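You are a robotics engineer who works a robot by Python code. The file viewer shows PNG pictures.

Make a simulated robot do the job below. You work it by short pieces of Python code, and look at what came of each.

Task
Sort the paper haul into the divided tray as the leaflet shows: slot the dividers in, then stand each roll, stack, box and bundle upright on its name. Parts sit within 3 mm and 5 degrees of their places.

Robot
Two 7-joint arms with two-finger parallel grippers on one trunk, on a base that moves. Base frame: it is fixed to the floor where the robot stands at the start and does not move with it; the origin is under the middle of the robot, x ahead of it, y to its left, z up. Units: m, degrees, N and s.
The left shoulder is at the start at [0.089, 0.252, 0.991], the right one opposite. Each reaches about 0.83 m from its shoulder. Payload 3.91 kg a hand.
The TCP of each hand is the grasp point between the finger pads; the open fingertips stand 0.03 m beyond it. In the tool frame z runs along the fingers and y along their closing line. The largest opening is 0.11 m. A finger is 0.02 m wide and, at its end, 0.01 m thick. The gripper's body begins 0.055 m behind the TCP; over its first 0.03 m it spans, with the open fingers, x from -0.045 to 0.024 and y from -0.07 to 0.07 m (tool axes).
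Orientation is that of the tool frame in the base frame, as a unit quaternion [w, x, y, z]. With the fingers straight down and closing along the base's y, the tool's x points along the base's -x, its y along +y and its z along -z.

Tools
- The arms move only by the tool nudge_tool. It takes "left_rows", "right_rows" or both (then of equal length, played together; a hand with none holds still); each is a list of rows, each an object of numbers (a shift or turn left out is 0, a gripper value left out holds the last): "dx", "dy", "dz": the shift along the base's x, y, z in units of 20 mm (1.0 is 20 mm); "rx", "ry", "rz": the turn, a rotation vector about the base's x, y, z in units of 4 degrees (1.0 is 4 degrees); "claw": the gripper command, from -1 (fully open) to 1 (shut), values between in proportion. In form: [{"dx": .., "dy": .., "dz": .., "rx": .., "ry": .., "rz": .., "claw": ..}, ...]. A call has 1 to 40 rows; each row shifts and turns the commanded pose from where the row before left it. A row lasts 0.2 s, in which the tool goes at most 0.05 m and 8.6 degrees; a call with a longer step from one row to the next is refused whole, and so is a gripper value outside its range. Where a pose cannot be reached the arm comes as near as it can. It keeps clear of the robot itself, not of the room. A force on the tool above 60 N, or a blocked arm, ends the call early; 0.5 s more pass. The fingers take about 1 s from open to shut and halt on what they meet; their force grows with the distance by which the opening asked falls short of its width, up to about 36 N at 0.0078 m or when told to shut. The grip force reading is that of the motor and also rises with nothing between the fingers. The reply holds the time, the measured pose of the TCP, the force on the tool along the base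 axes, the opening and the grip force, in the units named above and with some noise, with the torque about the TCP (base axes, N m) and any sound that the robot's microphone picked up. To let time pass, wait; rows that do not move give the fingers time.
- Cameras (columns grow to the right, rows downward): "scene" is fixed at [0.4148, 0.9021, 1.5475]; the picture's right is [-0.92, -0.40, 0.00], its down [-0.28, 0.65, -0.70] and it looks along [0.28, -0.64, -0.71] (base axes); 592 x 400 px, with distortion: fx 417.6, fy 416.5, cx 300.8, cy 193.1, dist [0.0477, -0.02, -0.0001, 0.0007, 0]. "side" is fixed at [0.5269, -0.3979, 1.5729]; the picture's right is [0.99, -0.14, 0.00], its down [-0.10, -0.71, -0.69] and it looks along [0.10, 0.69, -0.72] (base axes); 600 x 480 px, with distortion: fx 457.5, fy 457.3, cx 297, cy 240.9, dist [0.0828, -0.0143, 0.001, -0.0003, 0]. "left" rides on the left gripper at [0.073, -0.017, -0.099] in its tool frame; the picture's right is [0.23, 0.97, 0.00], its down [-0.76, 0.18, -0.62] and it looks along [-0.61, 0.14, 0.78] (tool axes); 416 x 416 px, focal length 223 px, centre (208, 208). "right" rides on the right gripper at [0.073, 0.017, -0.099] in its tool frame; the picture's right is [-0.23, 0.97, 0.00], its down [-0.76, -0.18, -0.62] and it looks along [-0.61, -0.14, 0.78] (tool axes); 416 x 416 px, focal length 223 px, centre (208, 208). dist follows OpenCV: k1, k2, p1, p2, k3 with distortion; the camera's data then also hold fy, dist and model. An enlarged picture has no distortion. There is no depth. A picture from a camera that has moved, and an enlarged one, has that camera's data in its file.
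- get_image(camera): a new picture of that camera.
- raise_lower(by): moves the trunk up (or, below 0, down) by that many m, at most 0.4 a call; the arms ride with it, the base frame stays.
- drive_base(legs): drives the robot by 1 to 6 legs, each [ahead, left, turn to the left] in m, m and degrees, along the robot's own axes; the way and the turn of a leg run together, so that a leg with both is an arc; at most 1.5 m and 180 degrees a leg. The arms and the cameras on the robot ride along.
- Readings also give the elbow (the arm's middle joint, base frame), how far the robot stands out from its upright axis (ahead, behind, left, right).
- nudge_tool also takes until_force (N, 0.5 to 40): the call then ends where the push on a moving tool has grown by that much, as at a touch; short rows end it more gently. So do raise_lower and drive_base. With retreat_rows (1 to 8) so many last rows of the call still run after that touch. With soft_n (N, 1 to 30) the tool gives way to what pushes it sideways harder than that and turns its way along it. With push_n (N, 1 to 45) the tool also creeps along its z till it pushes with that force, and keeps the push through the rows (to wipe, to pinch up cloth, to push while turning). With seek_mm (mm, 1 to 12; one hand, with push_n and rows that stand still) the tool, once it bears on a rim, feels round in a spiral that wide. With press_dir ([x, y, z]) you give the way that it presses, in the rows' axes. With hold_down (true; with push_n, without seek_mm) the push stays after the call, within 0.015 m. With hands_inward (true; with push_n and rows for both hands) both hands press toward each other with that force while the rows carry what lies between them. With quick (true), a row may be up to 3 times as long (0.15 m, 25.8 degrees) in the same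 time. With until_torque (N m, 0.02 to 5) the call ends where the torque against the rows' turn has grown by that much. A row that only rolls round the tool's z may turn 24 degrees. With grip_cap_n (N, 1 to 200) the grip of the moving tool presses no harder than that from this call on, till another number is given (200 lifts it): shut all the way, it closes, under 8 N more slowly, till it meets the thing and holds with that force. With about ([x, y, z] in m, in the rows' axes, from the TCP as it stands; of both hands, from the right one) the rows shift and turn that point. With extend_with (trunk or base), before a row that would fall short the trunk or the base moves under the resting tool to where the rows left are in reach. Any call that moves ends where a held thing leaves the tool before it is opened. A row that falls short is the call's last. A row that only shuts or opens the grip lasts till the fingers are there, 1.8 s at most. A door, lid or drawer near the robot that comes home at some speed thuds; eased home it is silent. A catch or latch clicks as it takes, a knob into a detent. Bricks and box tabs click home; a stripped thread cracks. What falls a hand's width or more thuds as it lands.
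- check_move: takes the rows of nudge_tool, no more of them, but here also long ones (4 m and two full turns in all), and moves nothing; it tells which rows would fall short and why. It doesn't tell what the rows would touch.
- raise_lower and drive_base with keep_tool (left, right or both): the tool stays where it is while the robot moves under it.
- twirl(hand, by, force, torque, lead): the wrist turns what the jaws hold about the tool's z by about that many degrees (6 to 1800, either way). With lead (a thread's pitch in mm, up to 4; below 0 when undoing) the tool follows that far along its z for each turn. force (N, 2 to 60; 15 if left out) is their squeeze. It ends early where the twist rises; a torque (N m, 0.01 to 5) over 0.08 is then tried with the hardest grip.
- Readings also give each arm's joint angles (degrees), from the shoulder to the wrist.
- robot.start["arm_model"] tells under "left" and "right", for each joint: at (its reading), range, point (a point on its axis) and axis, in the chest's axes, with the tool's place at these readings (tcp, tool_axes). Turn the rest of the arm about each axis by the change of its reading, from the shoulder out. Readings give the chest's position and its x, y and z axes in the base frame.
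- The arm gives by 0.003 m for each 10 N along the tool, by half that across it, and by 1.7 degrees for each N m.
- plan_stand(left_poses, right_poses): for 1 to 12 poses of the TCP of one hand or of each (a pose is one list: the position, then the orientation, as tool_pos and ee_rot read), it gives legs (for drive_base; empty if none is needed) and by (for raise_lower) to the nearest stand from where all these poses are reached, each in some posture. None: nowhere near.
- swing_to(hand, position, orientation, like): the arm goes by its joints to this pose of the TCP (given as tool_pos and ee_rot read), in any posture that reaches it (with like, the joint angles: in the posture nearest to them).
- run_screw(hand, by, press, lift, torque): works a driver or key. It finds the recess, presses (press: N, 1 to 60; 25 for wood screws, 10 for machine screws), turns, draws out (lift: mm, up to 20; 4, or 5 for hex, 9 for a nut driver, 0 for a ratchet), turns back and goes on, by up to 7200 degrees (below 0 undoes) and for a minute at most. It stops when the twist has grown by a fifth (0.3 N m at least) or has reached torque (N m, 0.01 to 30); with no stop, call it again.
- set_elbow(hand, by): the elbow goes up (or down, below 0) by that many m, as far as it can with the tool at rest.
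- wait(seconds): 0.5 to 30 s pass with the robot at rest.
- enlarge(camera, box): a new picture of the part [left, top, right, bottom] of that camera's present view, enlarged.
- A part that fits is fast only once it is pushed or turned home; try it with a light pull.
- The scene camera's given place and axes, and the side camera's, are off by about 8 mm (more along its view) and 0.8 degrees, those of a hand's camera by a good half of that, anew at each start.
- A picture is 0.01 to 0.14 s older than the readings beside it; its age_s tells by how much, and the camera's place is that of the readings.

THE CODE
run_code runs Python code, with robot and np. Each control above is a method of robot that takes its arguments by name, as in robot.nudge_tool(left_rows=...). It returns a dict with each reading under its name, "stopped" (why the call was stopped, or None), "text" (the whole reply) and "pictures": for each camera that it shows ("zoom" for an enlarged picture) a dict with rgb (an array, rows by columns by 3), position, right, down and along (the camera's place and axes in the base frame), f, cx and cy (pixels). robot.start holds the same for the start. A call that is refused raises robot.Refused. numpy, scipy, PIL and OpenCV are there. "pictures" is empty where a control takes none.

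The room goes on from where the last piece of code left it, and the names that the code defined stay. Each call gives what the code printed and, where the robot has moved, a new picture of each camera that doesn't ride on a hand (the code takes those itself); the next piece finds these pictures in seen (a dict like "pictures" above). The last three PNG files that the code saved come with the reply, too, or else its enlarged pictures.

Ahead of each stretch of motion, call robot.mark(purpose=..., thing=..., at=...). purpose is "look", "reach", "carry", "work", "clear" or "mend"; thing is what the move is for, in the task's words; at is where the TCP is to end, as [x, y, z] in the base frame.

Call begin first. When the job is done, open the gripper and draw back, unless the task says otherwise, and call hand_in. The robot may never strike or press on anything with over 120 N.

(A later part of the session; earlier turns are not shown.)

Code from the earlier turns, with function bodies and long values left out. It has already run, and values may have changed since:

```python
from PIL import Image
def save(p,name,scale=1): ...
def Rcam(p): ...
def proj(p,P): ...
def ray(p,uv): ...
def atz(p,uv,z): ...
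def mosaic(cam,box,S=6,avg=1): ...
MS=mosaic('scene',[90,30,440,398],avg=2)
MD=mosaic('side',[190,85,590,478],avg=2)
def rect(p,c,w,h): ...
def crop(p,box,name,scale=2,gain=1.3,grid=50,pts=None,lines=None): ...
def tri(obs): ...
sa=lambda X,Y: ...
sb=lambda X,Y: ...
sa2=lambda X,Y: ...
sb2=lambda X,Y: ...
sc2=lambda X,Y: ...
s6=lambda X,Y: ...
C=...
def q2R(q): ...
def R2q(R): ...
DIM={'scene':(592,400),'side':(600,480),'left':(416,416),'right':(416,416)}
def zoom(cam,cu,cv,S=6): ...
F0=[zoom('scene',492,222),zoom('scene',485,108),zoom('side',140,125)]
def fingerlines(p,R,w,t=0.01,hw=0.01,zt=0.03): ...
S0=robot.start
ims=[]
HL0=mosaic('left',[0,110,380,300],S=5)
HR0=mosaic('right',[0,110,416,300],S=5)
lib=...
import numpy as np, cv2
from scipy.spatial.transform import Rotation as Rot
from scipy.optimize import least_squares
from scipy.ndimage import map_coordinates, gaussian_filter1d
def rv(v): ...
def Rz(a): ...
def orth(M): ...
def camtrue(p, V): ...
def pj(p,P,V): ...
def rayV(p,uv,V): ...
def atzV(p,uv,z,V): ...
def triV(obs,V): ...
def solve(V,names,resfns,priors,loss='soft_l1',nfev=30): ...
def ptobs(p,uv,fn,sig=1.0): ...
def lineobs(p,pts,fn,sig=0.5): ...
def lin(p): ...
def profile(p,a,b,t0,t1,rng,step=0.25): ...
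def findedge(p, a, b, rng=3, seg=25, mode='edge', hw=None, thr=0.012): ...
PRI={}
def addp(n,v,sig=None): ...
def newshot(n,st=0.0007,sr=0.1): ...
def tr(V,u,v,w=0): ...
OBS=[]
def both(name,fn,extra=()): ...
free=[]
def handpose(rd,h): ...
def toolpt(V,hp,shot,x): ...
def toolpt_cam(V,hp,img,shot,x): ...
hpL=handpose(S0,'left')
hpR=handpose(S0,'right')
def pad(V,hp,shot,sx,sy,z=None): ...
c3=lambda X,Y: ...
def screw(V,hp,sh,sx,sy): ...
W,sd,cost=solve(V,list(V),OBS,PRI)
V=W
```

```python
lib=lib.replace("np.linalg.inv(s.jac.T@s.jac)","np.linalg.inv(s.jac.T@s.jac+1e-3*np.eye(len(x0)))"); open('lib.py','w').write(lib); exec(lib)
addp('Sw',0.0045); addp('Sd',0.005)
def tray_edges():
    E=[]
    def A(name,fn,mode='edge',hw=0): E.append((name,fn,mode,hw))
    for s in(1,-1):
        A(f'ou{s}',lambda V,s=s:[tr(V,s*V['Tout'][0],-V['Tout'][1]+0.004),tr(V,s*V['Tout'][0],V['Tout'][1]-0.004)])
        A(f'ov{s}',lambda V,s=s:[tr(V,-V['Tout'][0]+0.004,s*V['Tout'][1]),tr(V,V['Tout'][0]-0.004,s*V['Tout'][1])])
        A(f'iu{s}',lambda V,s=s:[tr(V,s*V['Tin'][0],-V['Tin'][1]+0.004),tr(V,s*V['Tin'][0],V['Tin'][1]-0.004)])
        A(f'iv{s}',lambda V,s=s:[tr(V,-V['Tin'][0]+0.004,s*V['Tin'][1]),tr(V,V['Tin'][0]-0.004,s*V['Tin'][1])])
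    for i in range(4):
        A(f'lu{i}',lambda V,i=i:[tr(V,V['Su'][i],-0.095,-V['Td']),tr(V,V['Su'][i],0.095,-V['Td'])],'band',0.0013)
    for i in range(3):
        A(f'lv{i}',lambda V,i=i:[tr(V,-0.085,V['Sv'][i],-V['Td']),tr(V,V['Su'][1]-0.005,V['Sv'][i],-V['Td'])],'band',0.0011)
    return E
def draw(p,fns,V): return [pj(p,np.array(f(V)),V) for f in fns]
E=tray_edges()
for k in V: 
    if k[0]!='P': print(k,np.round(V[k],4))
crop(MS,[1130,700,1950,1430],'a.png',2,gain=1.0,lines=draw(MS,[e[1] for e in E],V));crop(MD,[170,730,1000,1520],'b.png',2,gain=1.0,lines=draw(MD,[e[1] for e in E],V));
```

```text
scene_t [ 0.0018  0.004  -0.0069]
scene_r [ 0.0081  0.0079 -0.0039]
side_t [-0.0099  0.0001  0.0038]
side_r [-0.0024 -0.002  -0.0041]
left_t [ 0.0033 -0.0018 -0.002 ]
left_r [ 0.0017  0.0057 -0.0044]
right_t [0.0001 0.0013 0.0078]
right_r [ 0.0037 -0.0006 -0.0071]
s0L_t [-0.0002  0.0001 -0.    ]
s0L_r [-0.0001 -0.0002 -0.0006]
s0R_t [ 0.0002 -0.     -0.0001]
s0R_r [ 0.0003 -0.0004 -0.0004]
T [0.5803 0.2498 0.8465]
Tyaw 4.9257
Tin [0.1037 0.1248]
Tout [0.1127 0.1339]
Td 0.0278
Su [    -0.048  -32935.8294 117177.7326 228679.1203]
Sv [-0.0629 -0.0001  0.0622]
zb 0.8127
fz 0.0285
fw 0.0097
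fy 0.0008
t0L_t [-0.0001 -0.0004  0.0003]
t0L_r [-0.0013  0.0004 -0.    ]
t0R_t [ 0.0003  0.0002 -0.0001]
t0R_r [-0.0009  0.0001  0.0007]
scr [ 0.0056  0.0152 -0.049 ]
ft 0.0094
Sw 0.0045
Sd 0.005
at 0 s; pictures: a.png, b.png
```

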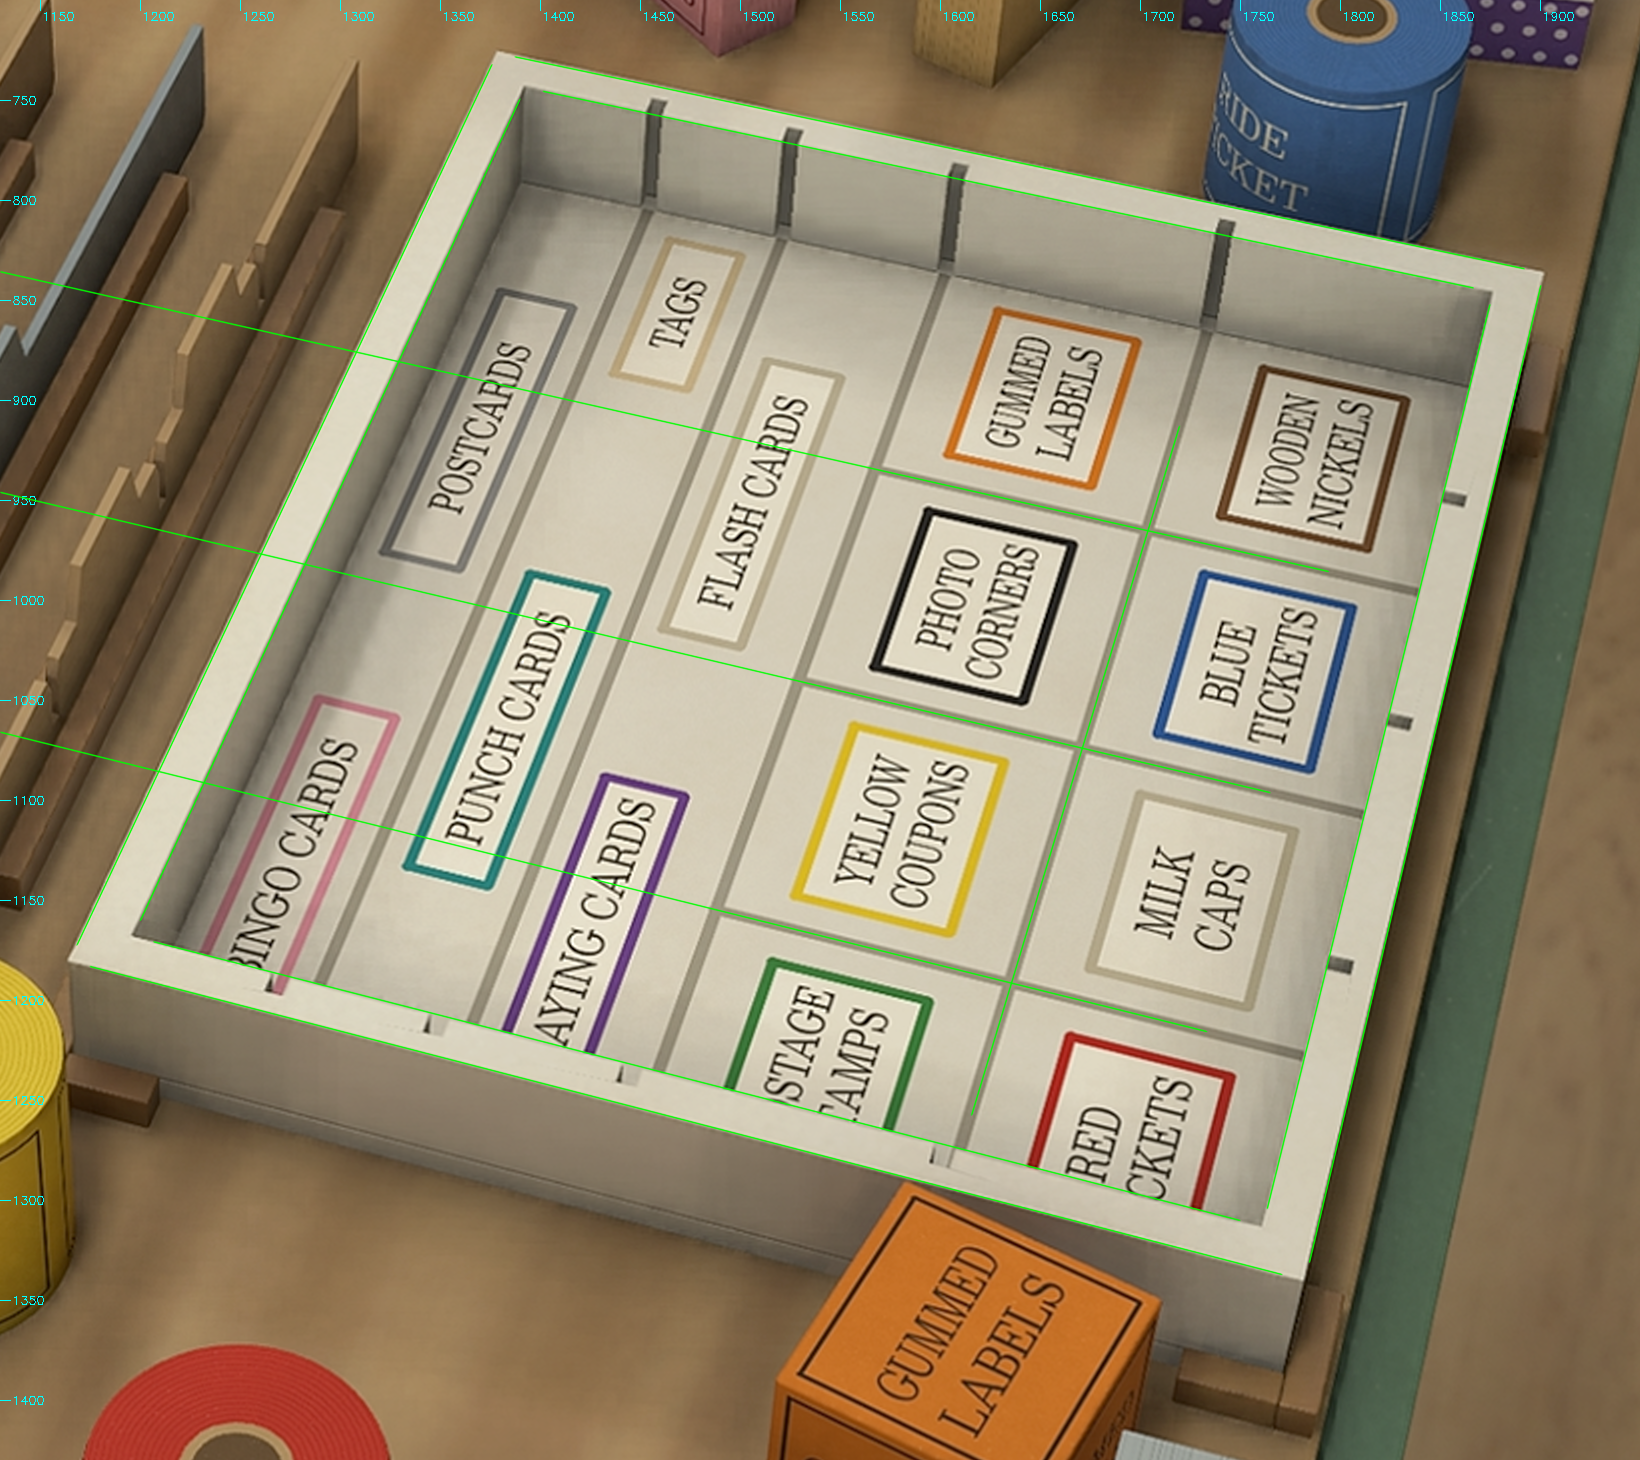

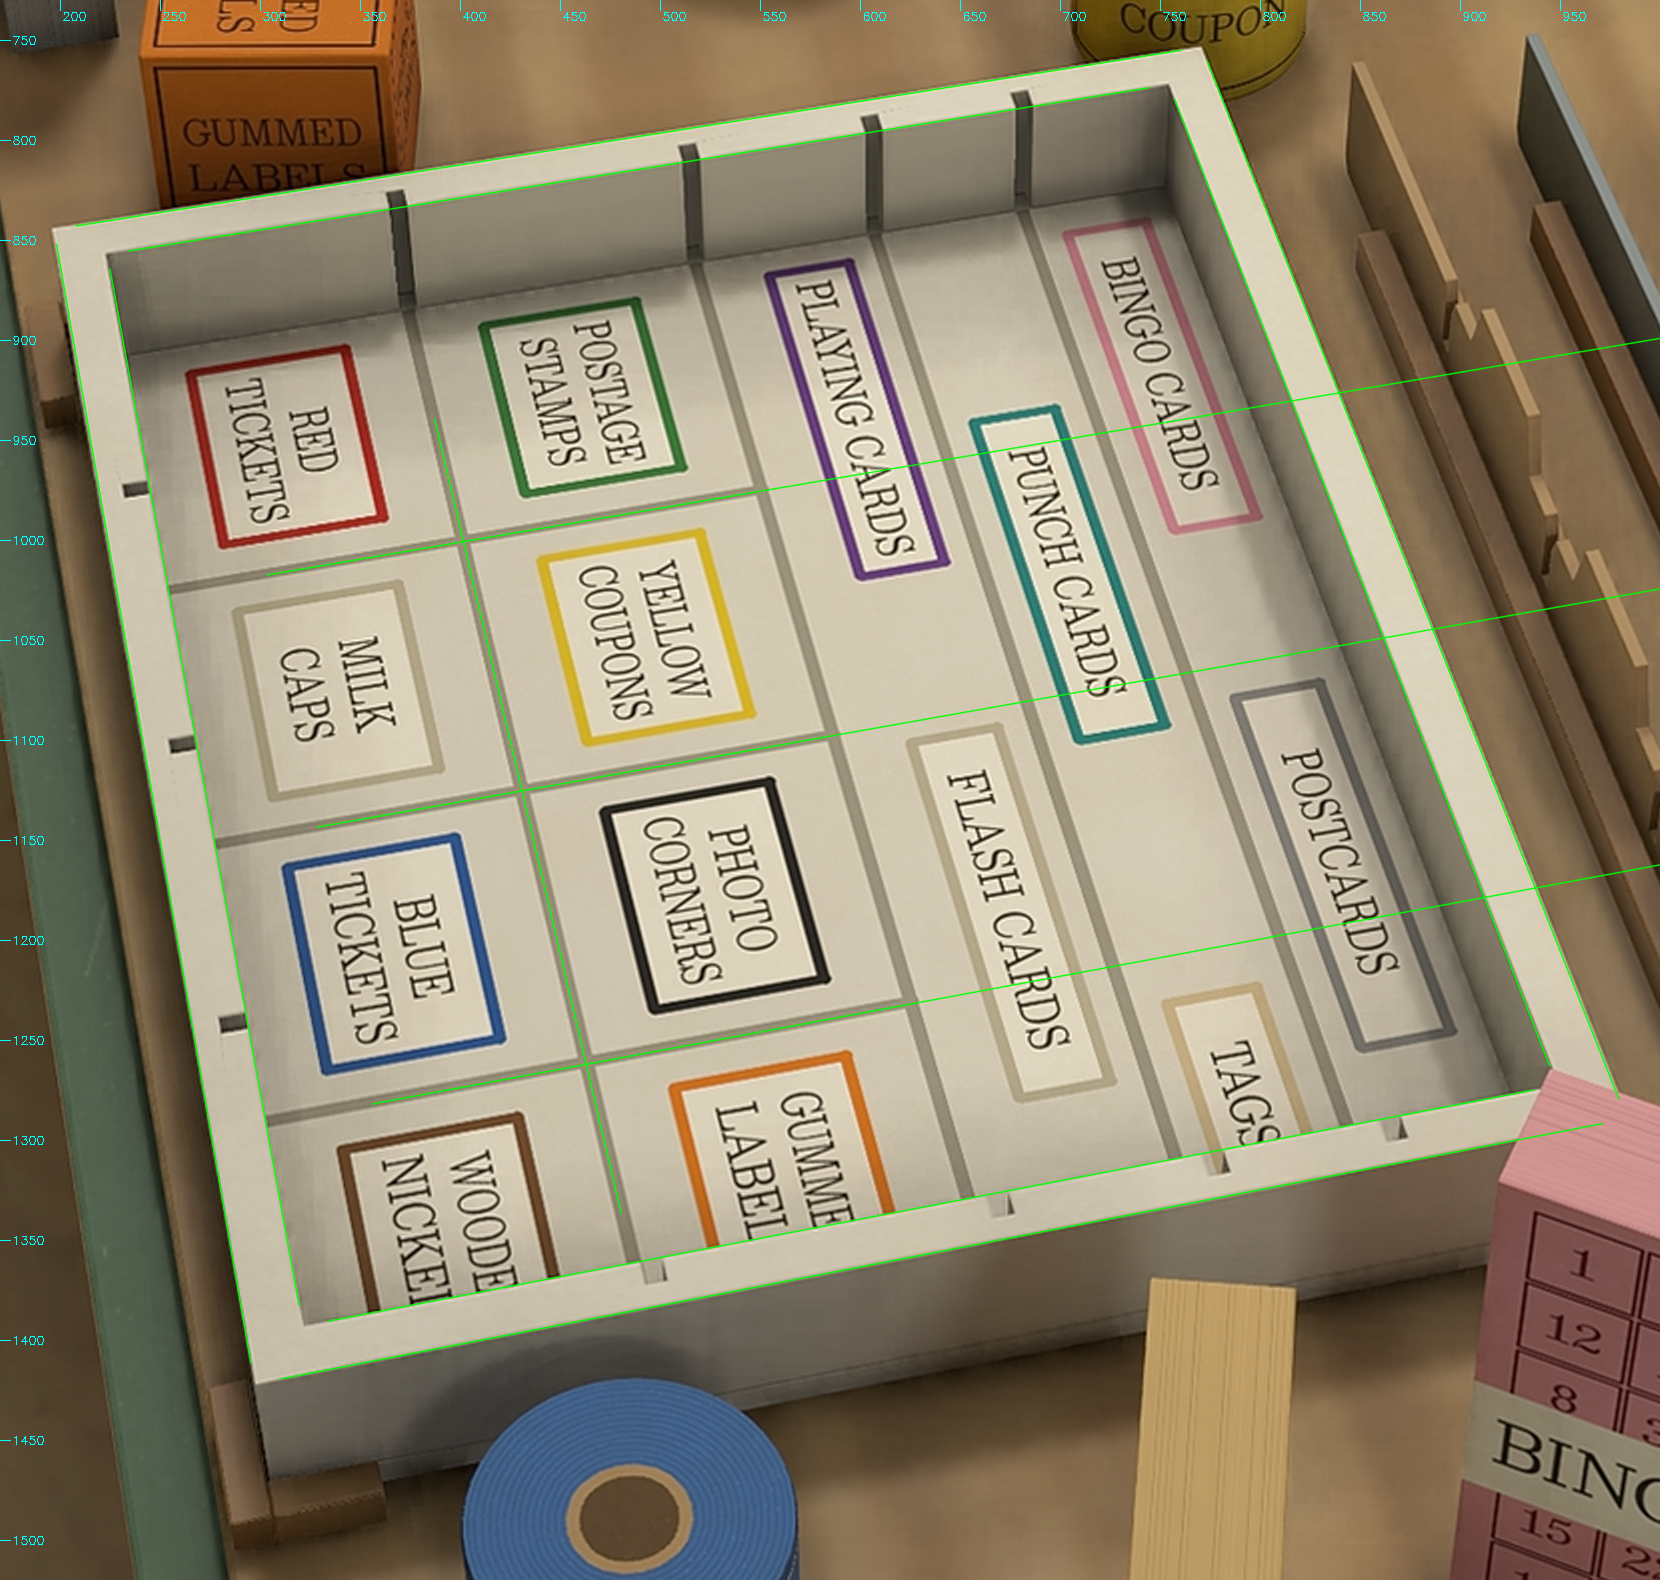

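```python
def totray(P,V=None):
    V=V or globals()['V']; return (np.asarray(P)-V['T'])@Rz(V['Tyaw'])
zf=V['T'][2]-V['Td']
su=[totray(atzV(MD,sb(*q),zf,V))[0] for q in((523,792),(832,738),(1176,1155),(1345,1122))];print(su)
V['Su']=np.array(su)
def edgeobs(p,E,V,rng=3,seg=25,sig=0.4,skip=(),thr=0.012):
    O=[];pts=[]
    for name,fn,mode,hw in E:
        if name in skip: continue
        P=np.array(fn(V)); a,b=pj(p,P,V)
        h=None
        if mode=='band':
            d=P[1]-P[0];n=np.cross(d,[0,0,1]);n/=np.linalg.norm(n);m=P.mean(0)
            e=pj(p,m+n*hw,V)-pj(p,m,V);dd=(b-a)/np.linalg.norm(b-a);h=abs(e[0]*dd[1]-e[1]*dd[0])
        q=findedge(p,a,b,rng,seg,mode,h,thr)
        if len(q):
            o=lineobs(p,q,fn,sig);O.append(o);pts+=list(q); o.__name__=name
    return O,pts
addp('B',[0.667,0.257],None);addp('Byaw',4.93);addp('Bs',[0.197,0.389])
def bd(V,u,v): return np.array([*V['B'],V['zb']])+Rz(V['Byaw'])@np.array([u,v,0])
for k in('b_fl','b_fr','b_nr','b_nl'): print(k,totray(V['P'+k]))
for k in C:
    if 'P'+k in V and k[:2]!='b_': print(k,totray(V['P'+k]))
EO=[]
for p in(MS,MD):
    o,pts=edgeobs(p,E,V);EO+=o
names=[k for k in V if k not in('Sw','Sd','B','Byaw','Bs')]
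V,sd,cost=solve(V,names,OBS+EO,PRI);print(cost)
for o in EO: r=o(V)*0.4; print(o.__name__,len(r),np.round(np.median(r),2),np.round(np.std(r),2),end=' | ')
print()
for k in names:
    if k[0]!='P': print(k,np.round(V[k],4),np.round(sd[k],4))
ims=[crop(MD,b,None,8,gain=1.3,grid=10) for b in([1130,1230,1190,1310],[1230,1210,1290,1290],[1330,1190,1390,1270])]
ims2=[crop(MS,b,None,8,gain=1.3,grid=10) for b in([810,1070,870,1150],[895,1095,955,1175],[985,1115,1045,1195])]
Image.fromarray(np.vstack([np.hstack(ims),np.hstack(ims2)])).save('a.png')
ims=[crop(MD,b,None,8,gain=1.0,grid=10) for b in([340,810,400,890],[490,790,550,870],[220,1080,280,1160])]
ims2=[crop(MS,b,None,8,gain=1.0,grid=10) for b in([1710,795,1770,875],[1575,770,1635,850],[1800,1030,1860,1110])]
Image.fromarray(np.vstack([np.hstack(ims),np.hstack(ims2)])).save('b.png')
```

```text
[np.float64(-0.047833752136681416), np.float64(0.00865875758019318), np.float64(0.04533625788764288), np.float64(0.0749765219987391)]
b_fl [ 0.2759  0.3886 -0.0338]
b_fr [ 0.2761 -0.3893 -0.0338]
b_nr [-0.1203 -0.3889 -0.034 ]
b_nl [-0.1214  0.3885 -0.0334]
g2_r [ 0.2516 -0.1288 -0.006 ]
g2_l [ 0.2513  0.1284 -0.0058]
g1_r [ 0.1798 -0.1289 -0.006 ]
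g1_l [ 0.1796  0.1286 -0.0059]
b2_r [ 0.2157 -0.1287 -0.0063]
b2_l [ 0.2154  0.1286 -0.0063]
b1_r [ 0.1439 -0.1288 -0.0064]
b1_l [ 0.1437  0.1288 -0.0061]
g2_tr [ 0.2515 -0.0141  0.0058]
g2_tl [0.2517 0.0137 0.006 ]
r3_r [ 0.2516 -0.3271 -0.0053]
r3_l [ 0.2514 -0.2028 -0.0052]
r2_r [ 0.2118 -0.3272 -0.0056]
r2_l [ 0.2116 -0.2027 -0.0055]
leaf_tl [0.4447 0.2099 0.2189]
leaf_tr [ 0.4437 -0.2098  0.2201]
102.60288017980702
ou1 19 0.04 0.03 | ov1 25 0.11 0.1 | iu1 18 0.03 0.02 | iv1 22 -0.39 1.08 | ou-1 20 0.11 0.08 | ov-1 21 0.21 0.07 | iu-1 19 -0.06 0.12 | iv-1 19 -0.28 0.14 | lu0 14 -0.04 0.04 | lu1 14 0.0 0.05 | lu2 14 0.02 0.03 | lu3 14 0.02 0.02 | lv0 9 0.04 0.02 | lv1 9 0.01 0.03 | lv2 10 -0.02 0.02 | ou1 22 0.02 0.02 | ov1 22 -0.12 0.07 | iu1 21 -0.05 0.02 | iv1 21 0.17 0.11 | ou-1 23 -0.06 0.1 | ov-1 26 -0.03 0.11 | iu-1 21 0.06 0.32 | iv-1 25 0.1 0.15 | lu0 16 0.04 0.07 | lu1 16 -0.04 0.06 | lu2 16 -0.04 0.04 | lu3 16 -0.04 0.05 | lv0 10 -0.05 0.01 | lv1 10 0.02 0.03 | lv2 10 0.01 0.01 | 
scene_t [ 0.0014  0.0027 -0.0083] [0.0015 0.0014 0.0026]
scene_r [ 0.0099  0.008  -0.0036] [0.0006 0.0013 0.0013]
side_t [-0.0121  0.0001  0.0036] [0.0016 0.0014 0.0027]
side_r [-0.0025 -0.0045 -0.004 ] [0.0006 0.0013 0.0013]
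left_t [ 0.0031 -0.0021 -0.0021] [0.001  0.0013 0.0015]
left_r [ 0.0024  0.0043 -0.0045] [0.0024 0.0023 0.0023]
right_t [-0.      0.0013  0.0077] [0.001  0.0013 0.0015]
right_r [ 0.0035 -0.0016 -0.0076] [0.0027 0.0033 0.0026]
s0L_t [-0.0002  0.0001 -0.    ] [0.0007 0.0007 0.0007]
s0L_r [-0.     -0.0002 -0.0005] [0.0017 0.0017 0.0017]
s0R_t [ 0.0002 -0.     -0.0001] [0.0007 0.0007 0.0007]
s0R_r [ 0.0004 -0.0004 -0.0004] [0.0017 0.0017 0.0017]
T [0.5807 0.2503 0.8462] [0.0009 0.0007 0.0019]
Tyaw 4.9157 0.1027
Tin [0.104 0.125] [0.0003 0.0004]
Tout [0.113  0.1341] [0.0004 0.0004]
Td 0.0277 0.0001
Su [-0.0481  0.0089  0.0449  0.0749] [0.0002 0.     0.0002 0.0003]
Sv [-0.0627 -0.0001  0.0624] [0.0002 0.     0.0002]
zb 0.8121 0.002
fz 0.0288 0.0015
fw 0.0098 0.0001
fy 0.001 0.0003
t0L_t [-0.0001 -0.0005  0.0002] [0.0006 0.0006 0.0006]
t0L_r [-0.0003 -0.0001  0.0002] [0.0015 0.0017 0.0016]
t0R_t [ 0.0004  0.0003 -0.0001] [0.0006 0.0006 0.0006]
t0R_r [-0.0008  0.0001  0.0006] [0.0016 0.0017 0.0016]
scr [ 0.0056  0.0149 -0.0491] [0.0001 0.0014 0.0017]
ft 0.0092 0.001
at 0 s; pictures: a.png, b.png
```

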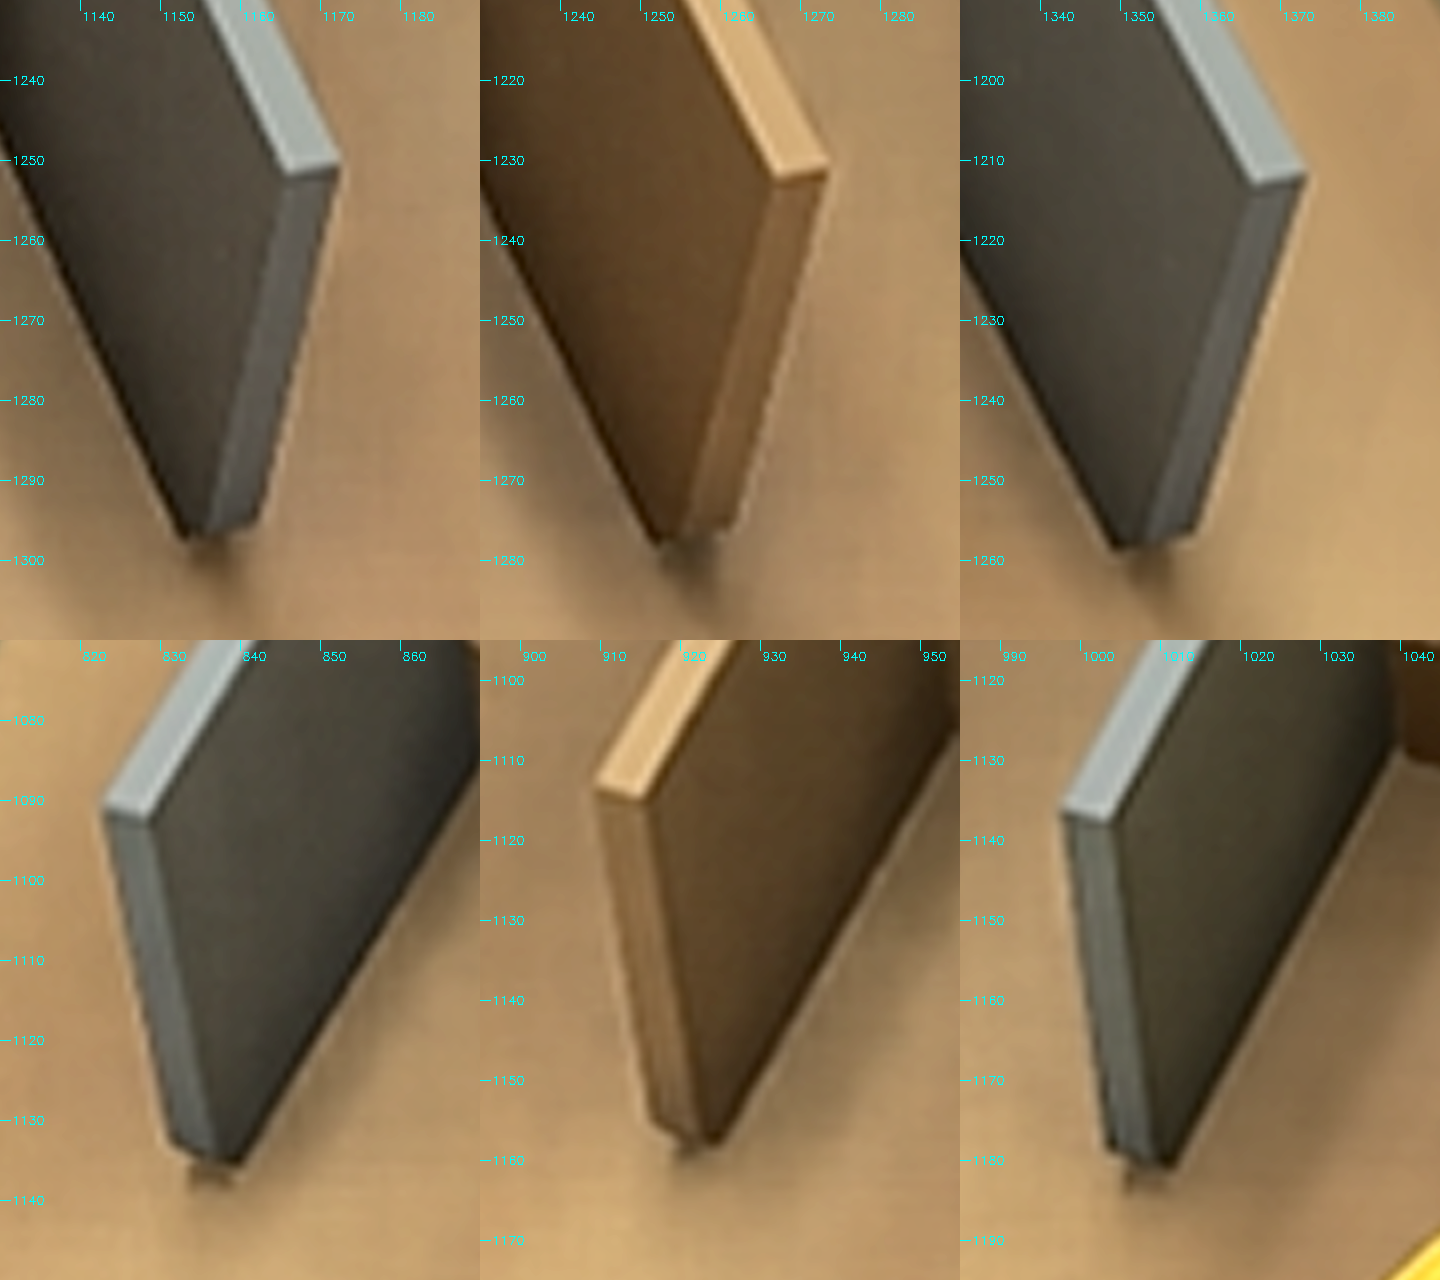

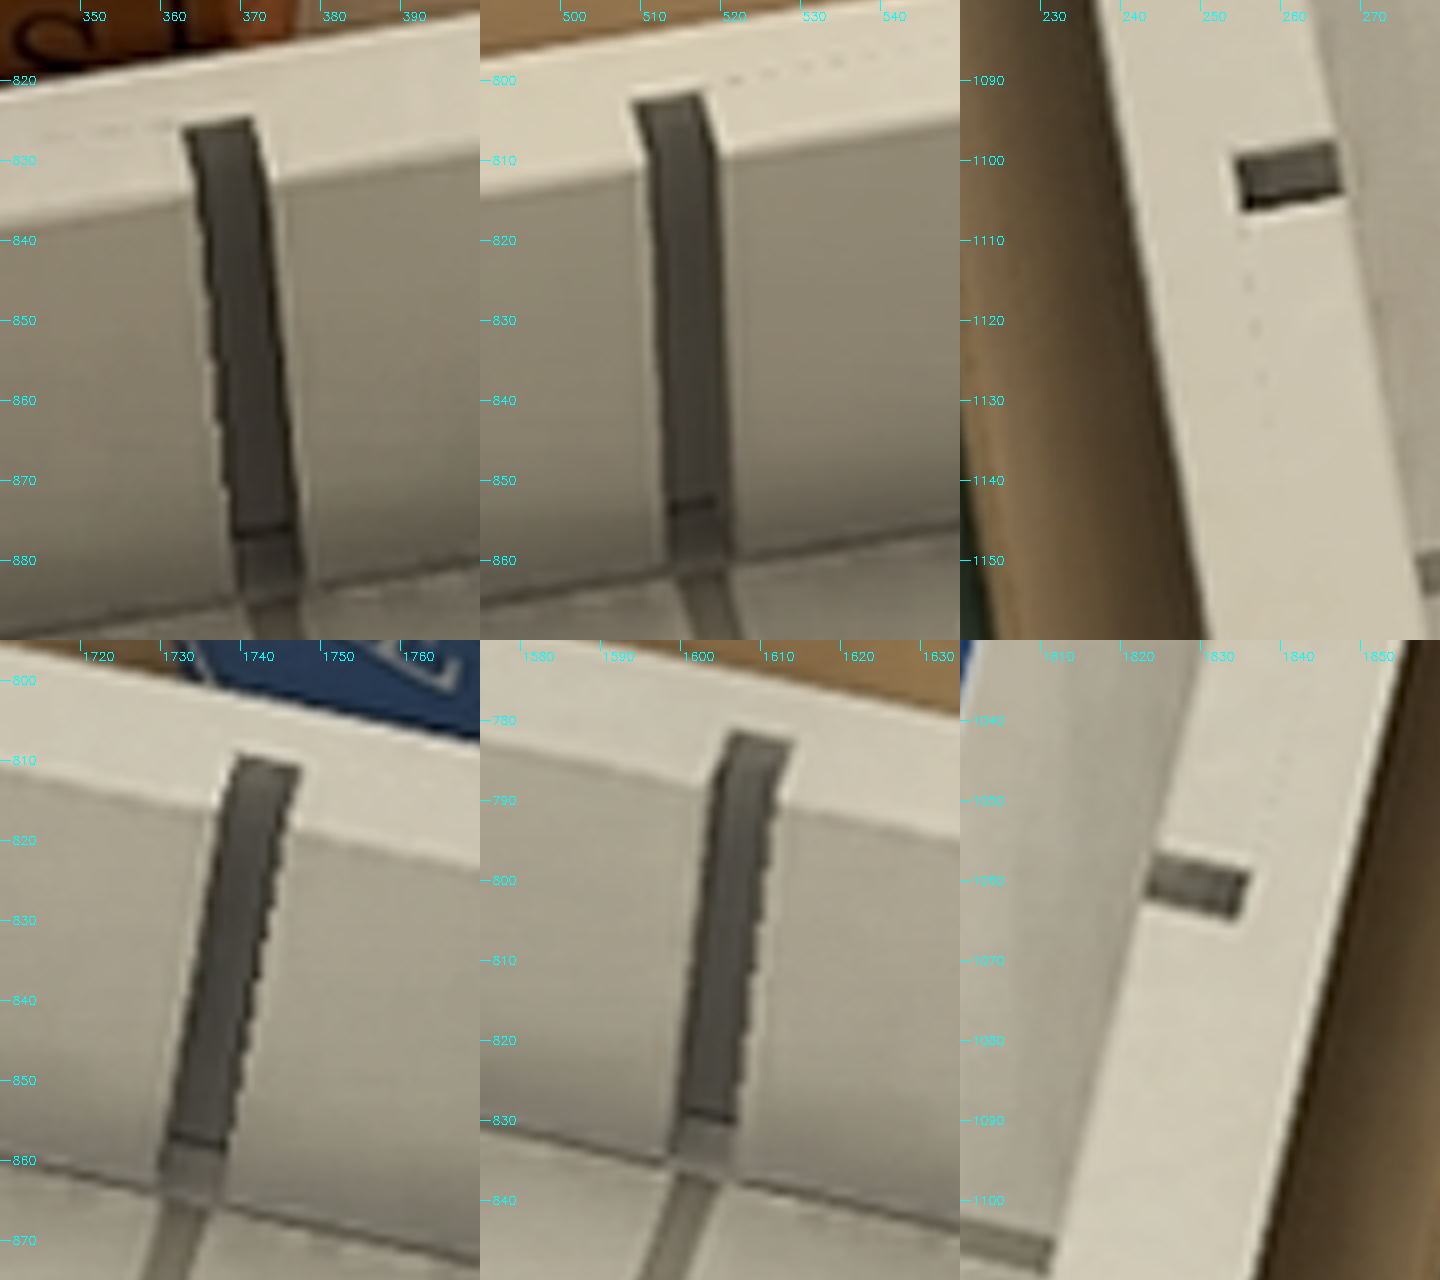

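```python
addp('dt',0.0024);addp('dL',0.1288);addp('dH',0.028);addp('dHt',0.040);addp('dc',0.002)
def dpose(V,n):
    p=V[n]; return np.array(p[:3]),Rz(p[3])@rv([np.radians(p[4]),0,0])@rv([0,np.radians(p[5]),0])
def dpt(V,n,sx,a,z):
    o,R=dpose(V,n); return o+R@np.array([sx*V['dt']/2,a,z])
def div_edges(n,kind,cam,V):
    # local x: normal, y: along, z: up from the bottom
    o,R=dpose(V,n); c=(camtrue(cam,V)[1]-o)@R; sx=1 if c[0]>0 else -1
    E=[]
    def A(name,p0,p1): E.append((n+name,lambda V,p0=p0,p1=p1:[dpt(V,n,*p0(V)),dpt(V,n,*p1(V))],'edge',0))
    Lk='rL' if kind=='r' else 'dL'
    tops={'g':[(-0.125,-0.022),(0.022,0.125)],'b':[(-0.125,-0.068),(0.068,0.125)],'r':[(-0.059,0.008)]}[kind]
    tabs={'g':[(-0.012,0.012)],'b':[(-0.043,-0.019),(0.019,0.043)],'r':[(0.019,0.043)]}[kind]
    for s in(1,-1):
        for i,(a0,a1) in enumerate(tops): A(f'top{i}{s}',lambda V,s=s,a0=a0:(s,a0,V['dH']),lambda V,s=s,a1=a1:(s,a1,V['dH']))
        for i,(a0,a1) in enumerate(tabs): A(f'tab{i}{s}',lambda V,s=s,a0=a0:(s,a0,V['dHt']),lambda V,s=s,a1=a1:(s,a1,V['dHt']))
    for e in(1,-1):
        vis=(c[1]*e>V[Lk])
        for s in((1,-1) if vis else (sx,)):
            A(f'end{e}{s}',lambda V,s=s,e=e:(s,e*V[Lk],0.005),lambda V,s=s,e=e:(s,e*V[Lk],0.025))
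        A(f'cap{e}',lambda V,e=e:(-0.5,e*V[Lk],V['dH']),lambda V,e=e:(0.5,e*V[Lk],V['dH']))
        if kind!='r': A(f'bot{e}',lambda V,e=e:(sx,e*0.108,0),lambda V,e=e:(sx,e*0.124,0))
    return E
addp('rL',0.0622)
KIND={'b1':'b','g1':'g','b2':'b','g2':'g','r1':'r','r2':'r','r3':'r'}
for n,u,v in(('b1',0.1438,0),('g1',0.1797,0),('b2',0.2156,0),('g2',0.2515,0),('r1',0.1718,-0.265),('r2',0.2117,-0.265),('r3',0.2515,-0.265)):
    P=tr(V,u,v); addp(n,[P[0],P[1],V['zb'],V['Tyaw'],0,0]); PRI[n]=(V[n].copy(),np.array([0.003,0.003,0.001,1,0.1,2]))
for it in range(2):
    DO=[];LN={}
    for p in(MS,MD):
        LN[p['cam']]=[]
        for n,k in KIND.items():
            Ed=div_edges(n,k,p,V)
            o,pts=edgeobs(p,Ed,V,rng=2.2,seg=30,sig=0.5);DO+=o;LN[p['cam']]+=[e[1] for e in Ed]
    V,sd,cost=solve(V,list(KIND)+['dt','dL','dH','dHt','rL'],DO,PRI);print(cost)
for n in KIND: print(n,totray(V[n][:3]),V[n][3:],sd[n])
print([ (k,round(V[k],5)) for k in('dt','dL','dH','dHt','rL')])
crop(MD,[800,700,1420,1330],'a.png',2.5,lines=draw(MD,LN['side'],V));crop(MS,[1100,400,1400,700],'b.png',4,lines=draw(MS,LN['scene'],V));
# slots
def slot_edges(V,cam):
    E=[];s=1 if cam=='side' else -1
    for i in range(4):
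        for e in(1,-1): E.append((f'sl{i}{e}',lambda V,i=i,e=e:[tr(V,V['Su2'][i]+e*V['Sw']/2,s*V['Tin'][1],-0.002),tr(V,V['Su2'][i]+e*V['Sw']/2,s*V['Tin'][1],-0.02)],'edge',0))
        E.append((f'sb{i}',lambda V,i=i:[tr(V,V['Su2'][i]-0.0008,s*(V['Tin'][1]+V['Sd'])),tr(V,V['Su2'][i]+0.0008,s*(V['Tin'][1]+V['Sd']))],'edge',0))
    for i in range(3):
        for e in(1,-1): E.append((f'sv{i}{e}',lambda V,i=i,e=e:[tr(V,-V['Tin'][0]-0.001,V['Sv2'][i]+e*V['Sw']/2),tr(V,-V['Tin'][0]-0.0035,V['Sv2'][i]+e*V['Sw']/2)],'edge',0))
    return E
addp('Su2',V['Su']);addp('Sv2',V['Sv']);V['Sw']=0.0032;V['Sd']=0.0045
for p in (MS,MD):
    o,_=edgeobs(p,slot_edges(V,p['cam']),V,rng=2.5)
    W,sd,c=solve(V,['Su2','Sv2','Sw','Sd'],o,PRI);print(c,[(k,np.round(W[k]*1000,2)) for k in('Su2','Sv2','Sw','Sd')])
```

```text
30.48577608083626
16.71369656250526
b1 [ 0.144   0.     -0.0341] [ 4.9149  0.0203 -0.0318] [0.0001 0.0001 0.0002 0.0232 0.0508 0.212 ]
g1 [ 0.18   -0.0001 -0.034 ] [ 4.9142 -0.0075 -0.1371] [0.0001 0.0001 0.0002 0.024  0.0497 0.238 ]
b2 [ 0.216  -0.0001 -0.034 ] [ 4.9018 -0.0192 -0.1603] [0.0001 0.0001 0.0002 0.0296 0.0592 0.249 ]
g2 [ 0.2519 -0.0001 -0.034 ] [ 4.9058 -0.008  -0.2381] [0.0001 0.0001 0.0002 0.0274 0.0484 0.2743]
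r1 [ 0.1722 -0.2652 -0.0339] [ 4.8393 -0.0546 -0.5497] [0.0002 0.0002 0.0003 0.0715 0.0962 0.3691]
r2 [ 0.212  -0.2651 -0.0338] [ 4.9188 -0.0262 -0.3735] [0.0002 0.0001 0.0003 0.0643 0.0798 0.3527]
r3 [ 0.252  -0.2651 -0.0338] [ 4.9275 -0.0223 -0.2638] [0.0002 0.0001 0.0003 0.0671 0.0795 0.3749]
[('dt', 0.00246), ('dL', 0.12899), ('dH', 0.02807), ('dHt', 0.04017), ('rL', 0.06248)]
0.20270355335622448 [('Su2', array([-48.03,   8.93,  44.95,  74.96])), ('Sv2', array([-62.56,  -0.02,  62.51])), ('Sw', np.float64(3.48)), ('Sd', np.float64(4.74))]
0.10421591719167633 [('Su2', array([-47.98,   8.99,  45.01,  75.01])), ('Sv2', array([-62.48,   0.  ,  62.59])), ('Sw', np.float64(3.47)), ('Sd', np.float64(4.59))]
at 0 s; pictures: a.png, b.png
```

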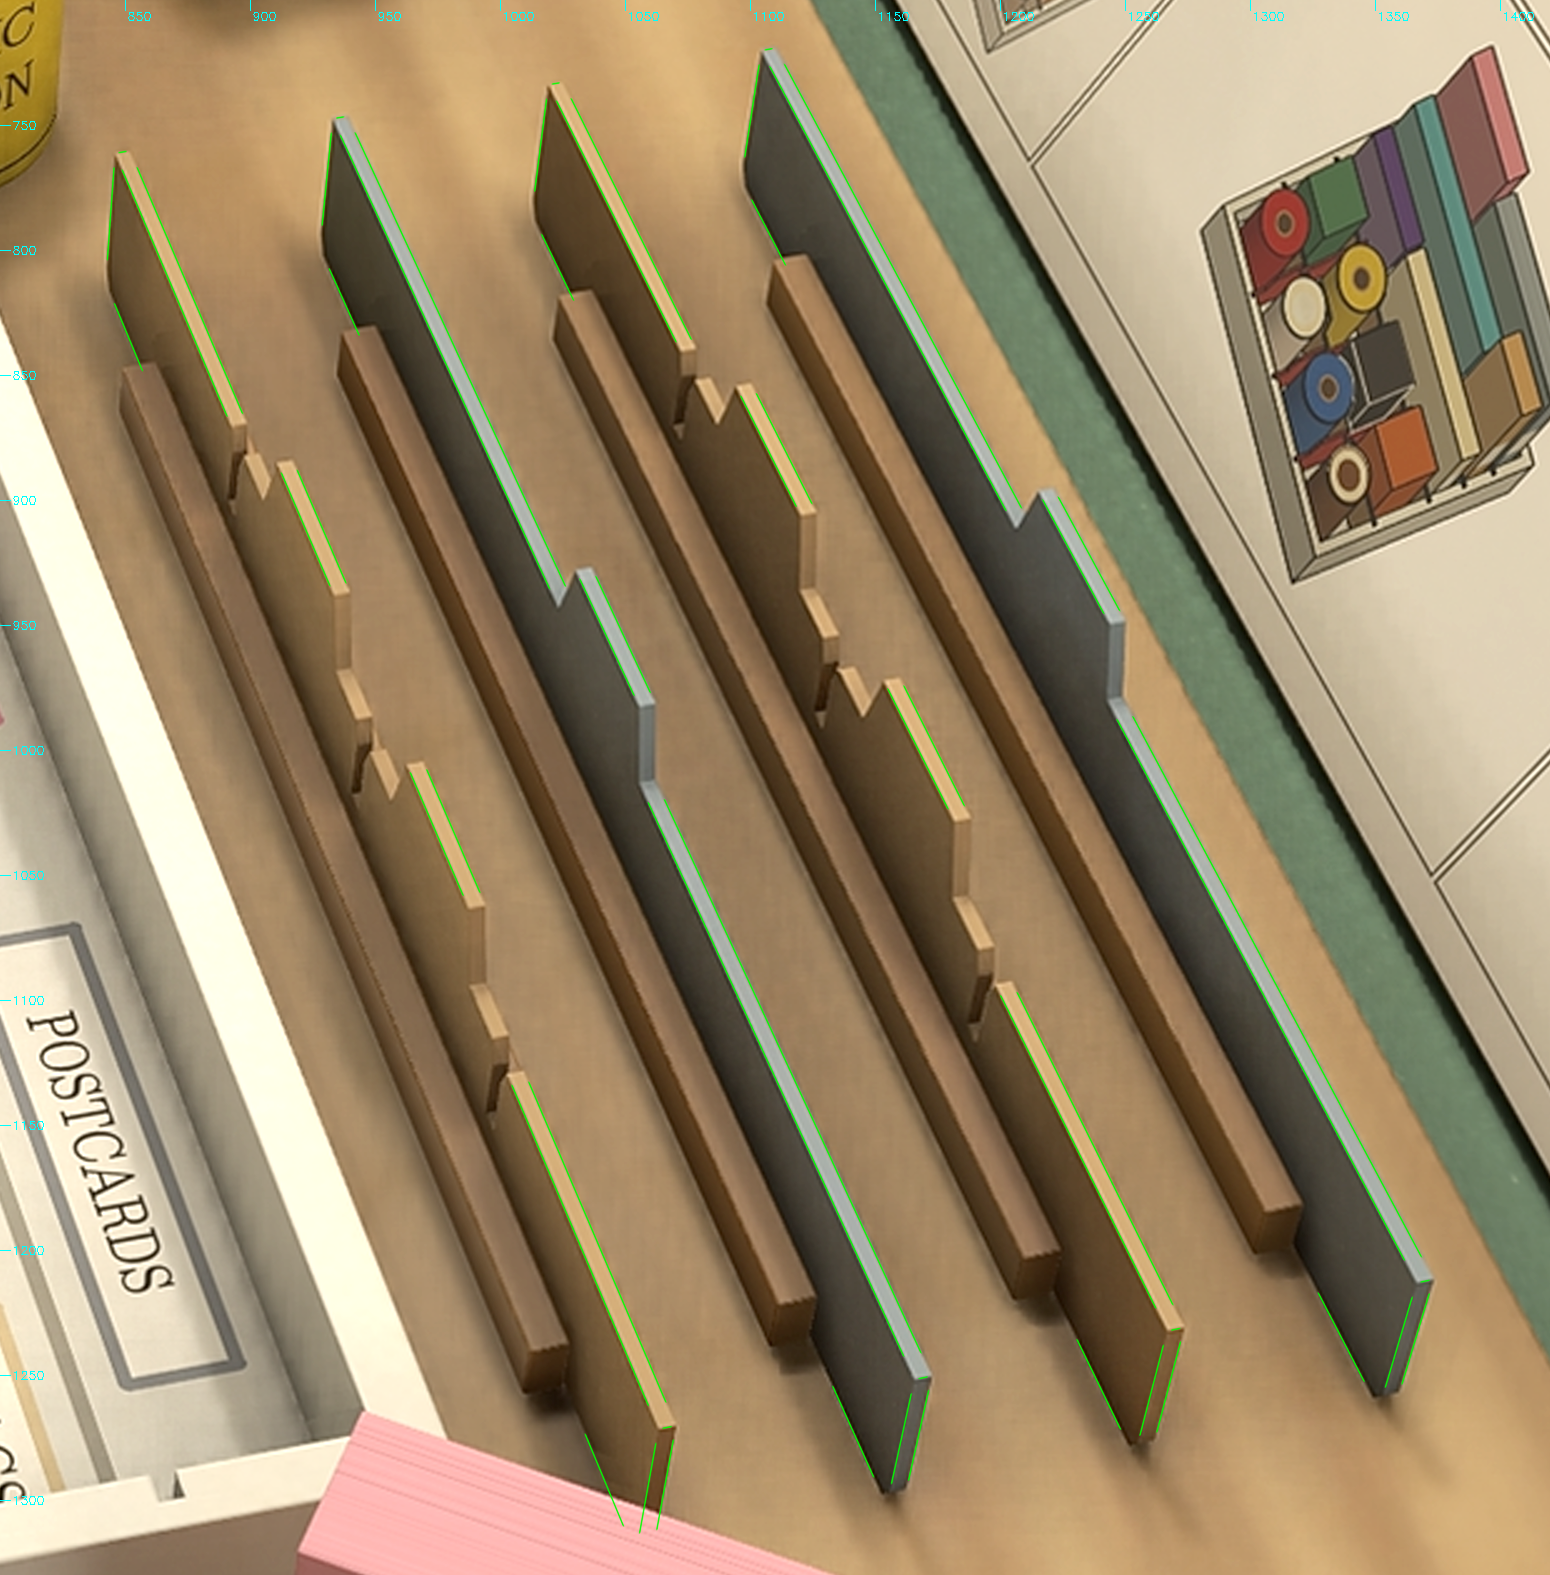

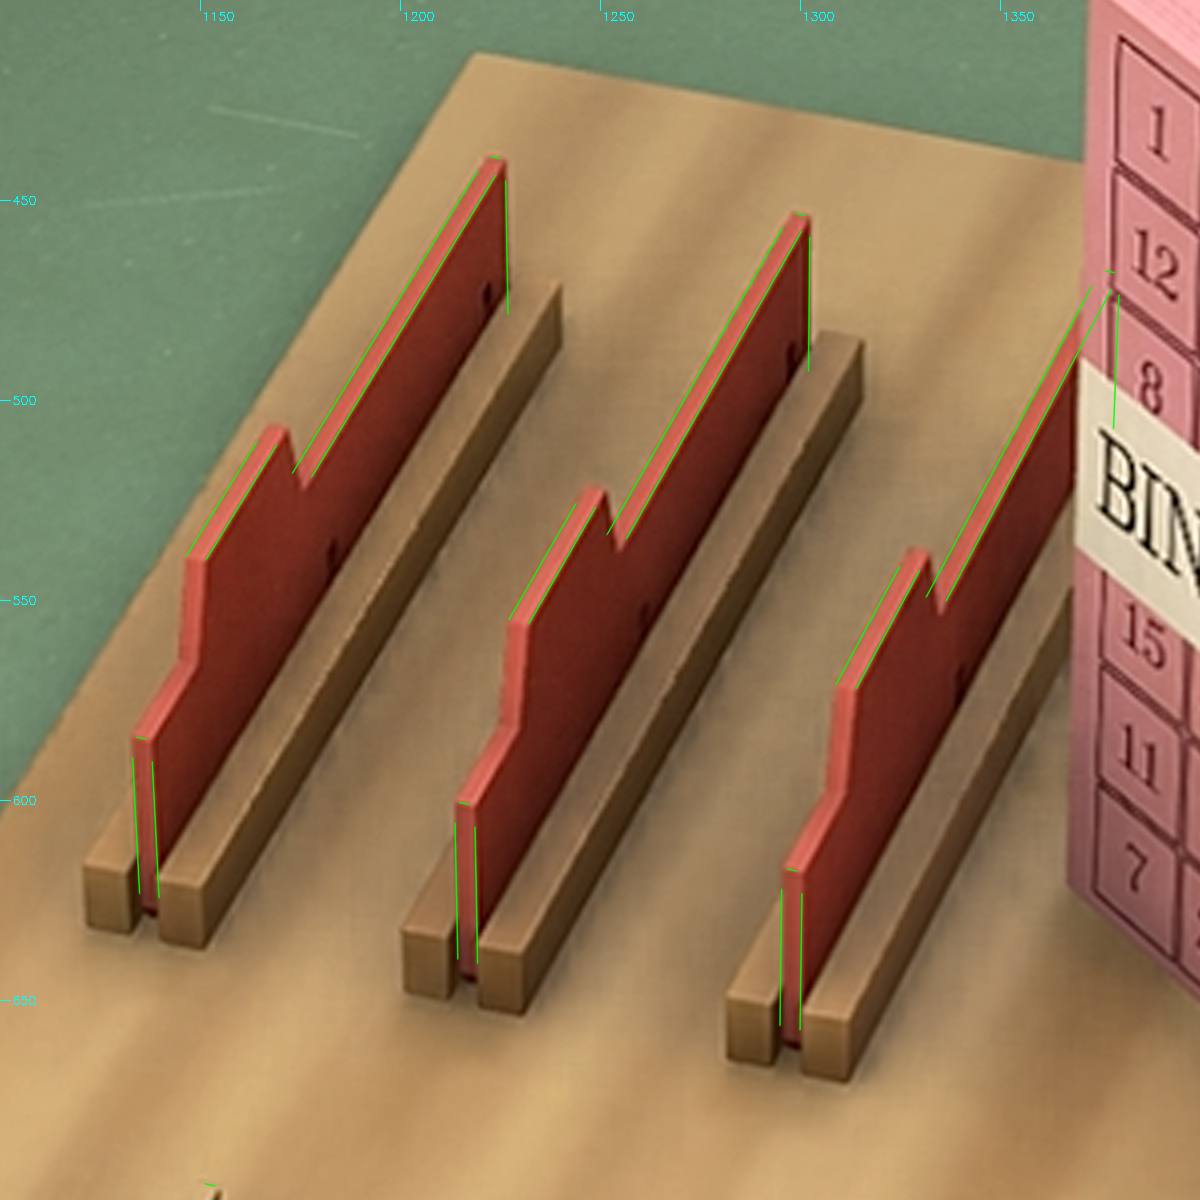

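```python
def ortho(p,o,ex,ey,xr,yr,res,V,gain=1.5):
    xs=np.arange(xr[0],xr[1],res);ys=np.arange(yr[1],yr[0],-res)
    P=o+xs[None,:,None]*ex+ys[:,None,None]*ey; uv=pj(p,P,V).astype(np.float32)
    im=cv2.remap(p['rgb'],uv[...,0],uv[...,1],cv2.INTER_CUBIC)
    im=np.clip(255*(im/255.*gain)**0.85,0,255).astype(np.uint8).copy()
    for x in np.arange(np.ceil(xr[0]*100),xr[1]*100):
        X=int(round((x/100-xr[0])/res));cv2.line(im,(X,0),(X,8),(0,255,255),1);cv2.putText(im,str(int(x*10)),(X+2,18),0,0.35,(0,255,255),1)
    for y in np.arange(np.ceil(yr[0]*100),yr[1]*100):
        Y=int(round((yr[1]-y/100)/res));cv2.line(im,(0,Y),(8,Y),(0,255,255),1);cv2.putText(im,str(int(y*10)),(10,Y+4),0,0.35,(0,255,255),1)
    return im
ims=[]
for n,p in(('r3',MD),('r2',MD),('b2',MD),('b2',MS)):
    o,R=dpose(V,n); ims.append(ortho(p,o-R[:,0]*0.00125,R[:,1],R[:,2],(-0.07,0.07),(-0.002,0.045),0.0001,V,2))
Image.fromarray(np.vstack(ims)).save('a.png')
crop(MS,[540,1130,1800,2080],'b.png',1.5,gain=1.2,grid=50);crop(MD,[80,300,1040,860],'c.png',2,gain=1.3,grid=50);
```

```text
at 0 s; pictures: a.png, b.png, c.png
```

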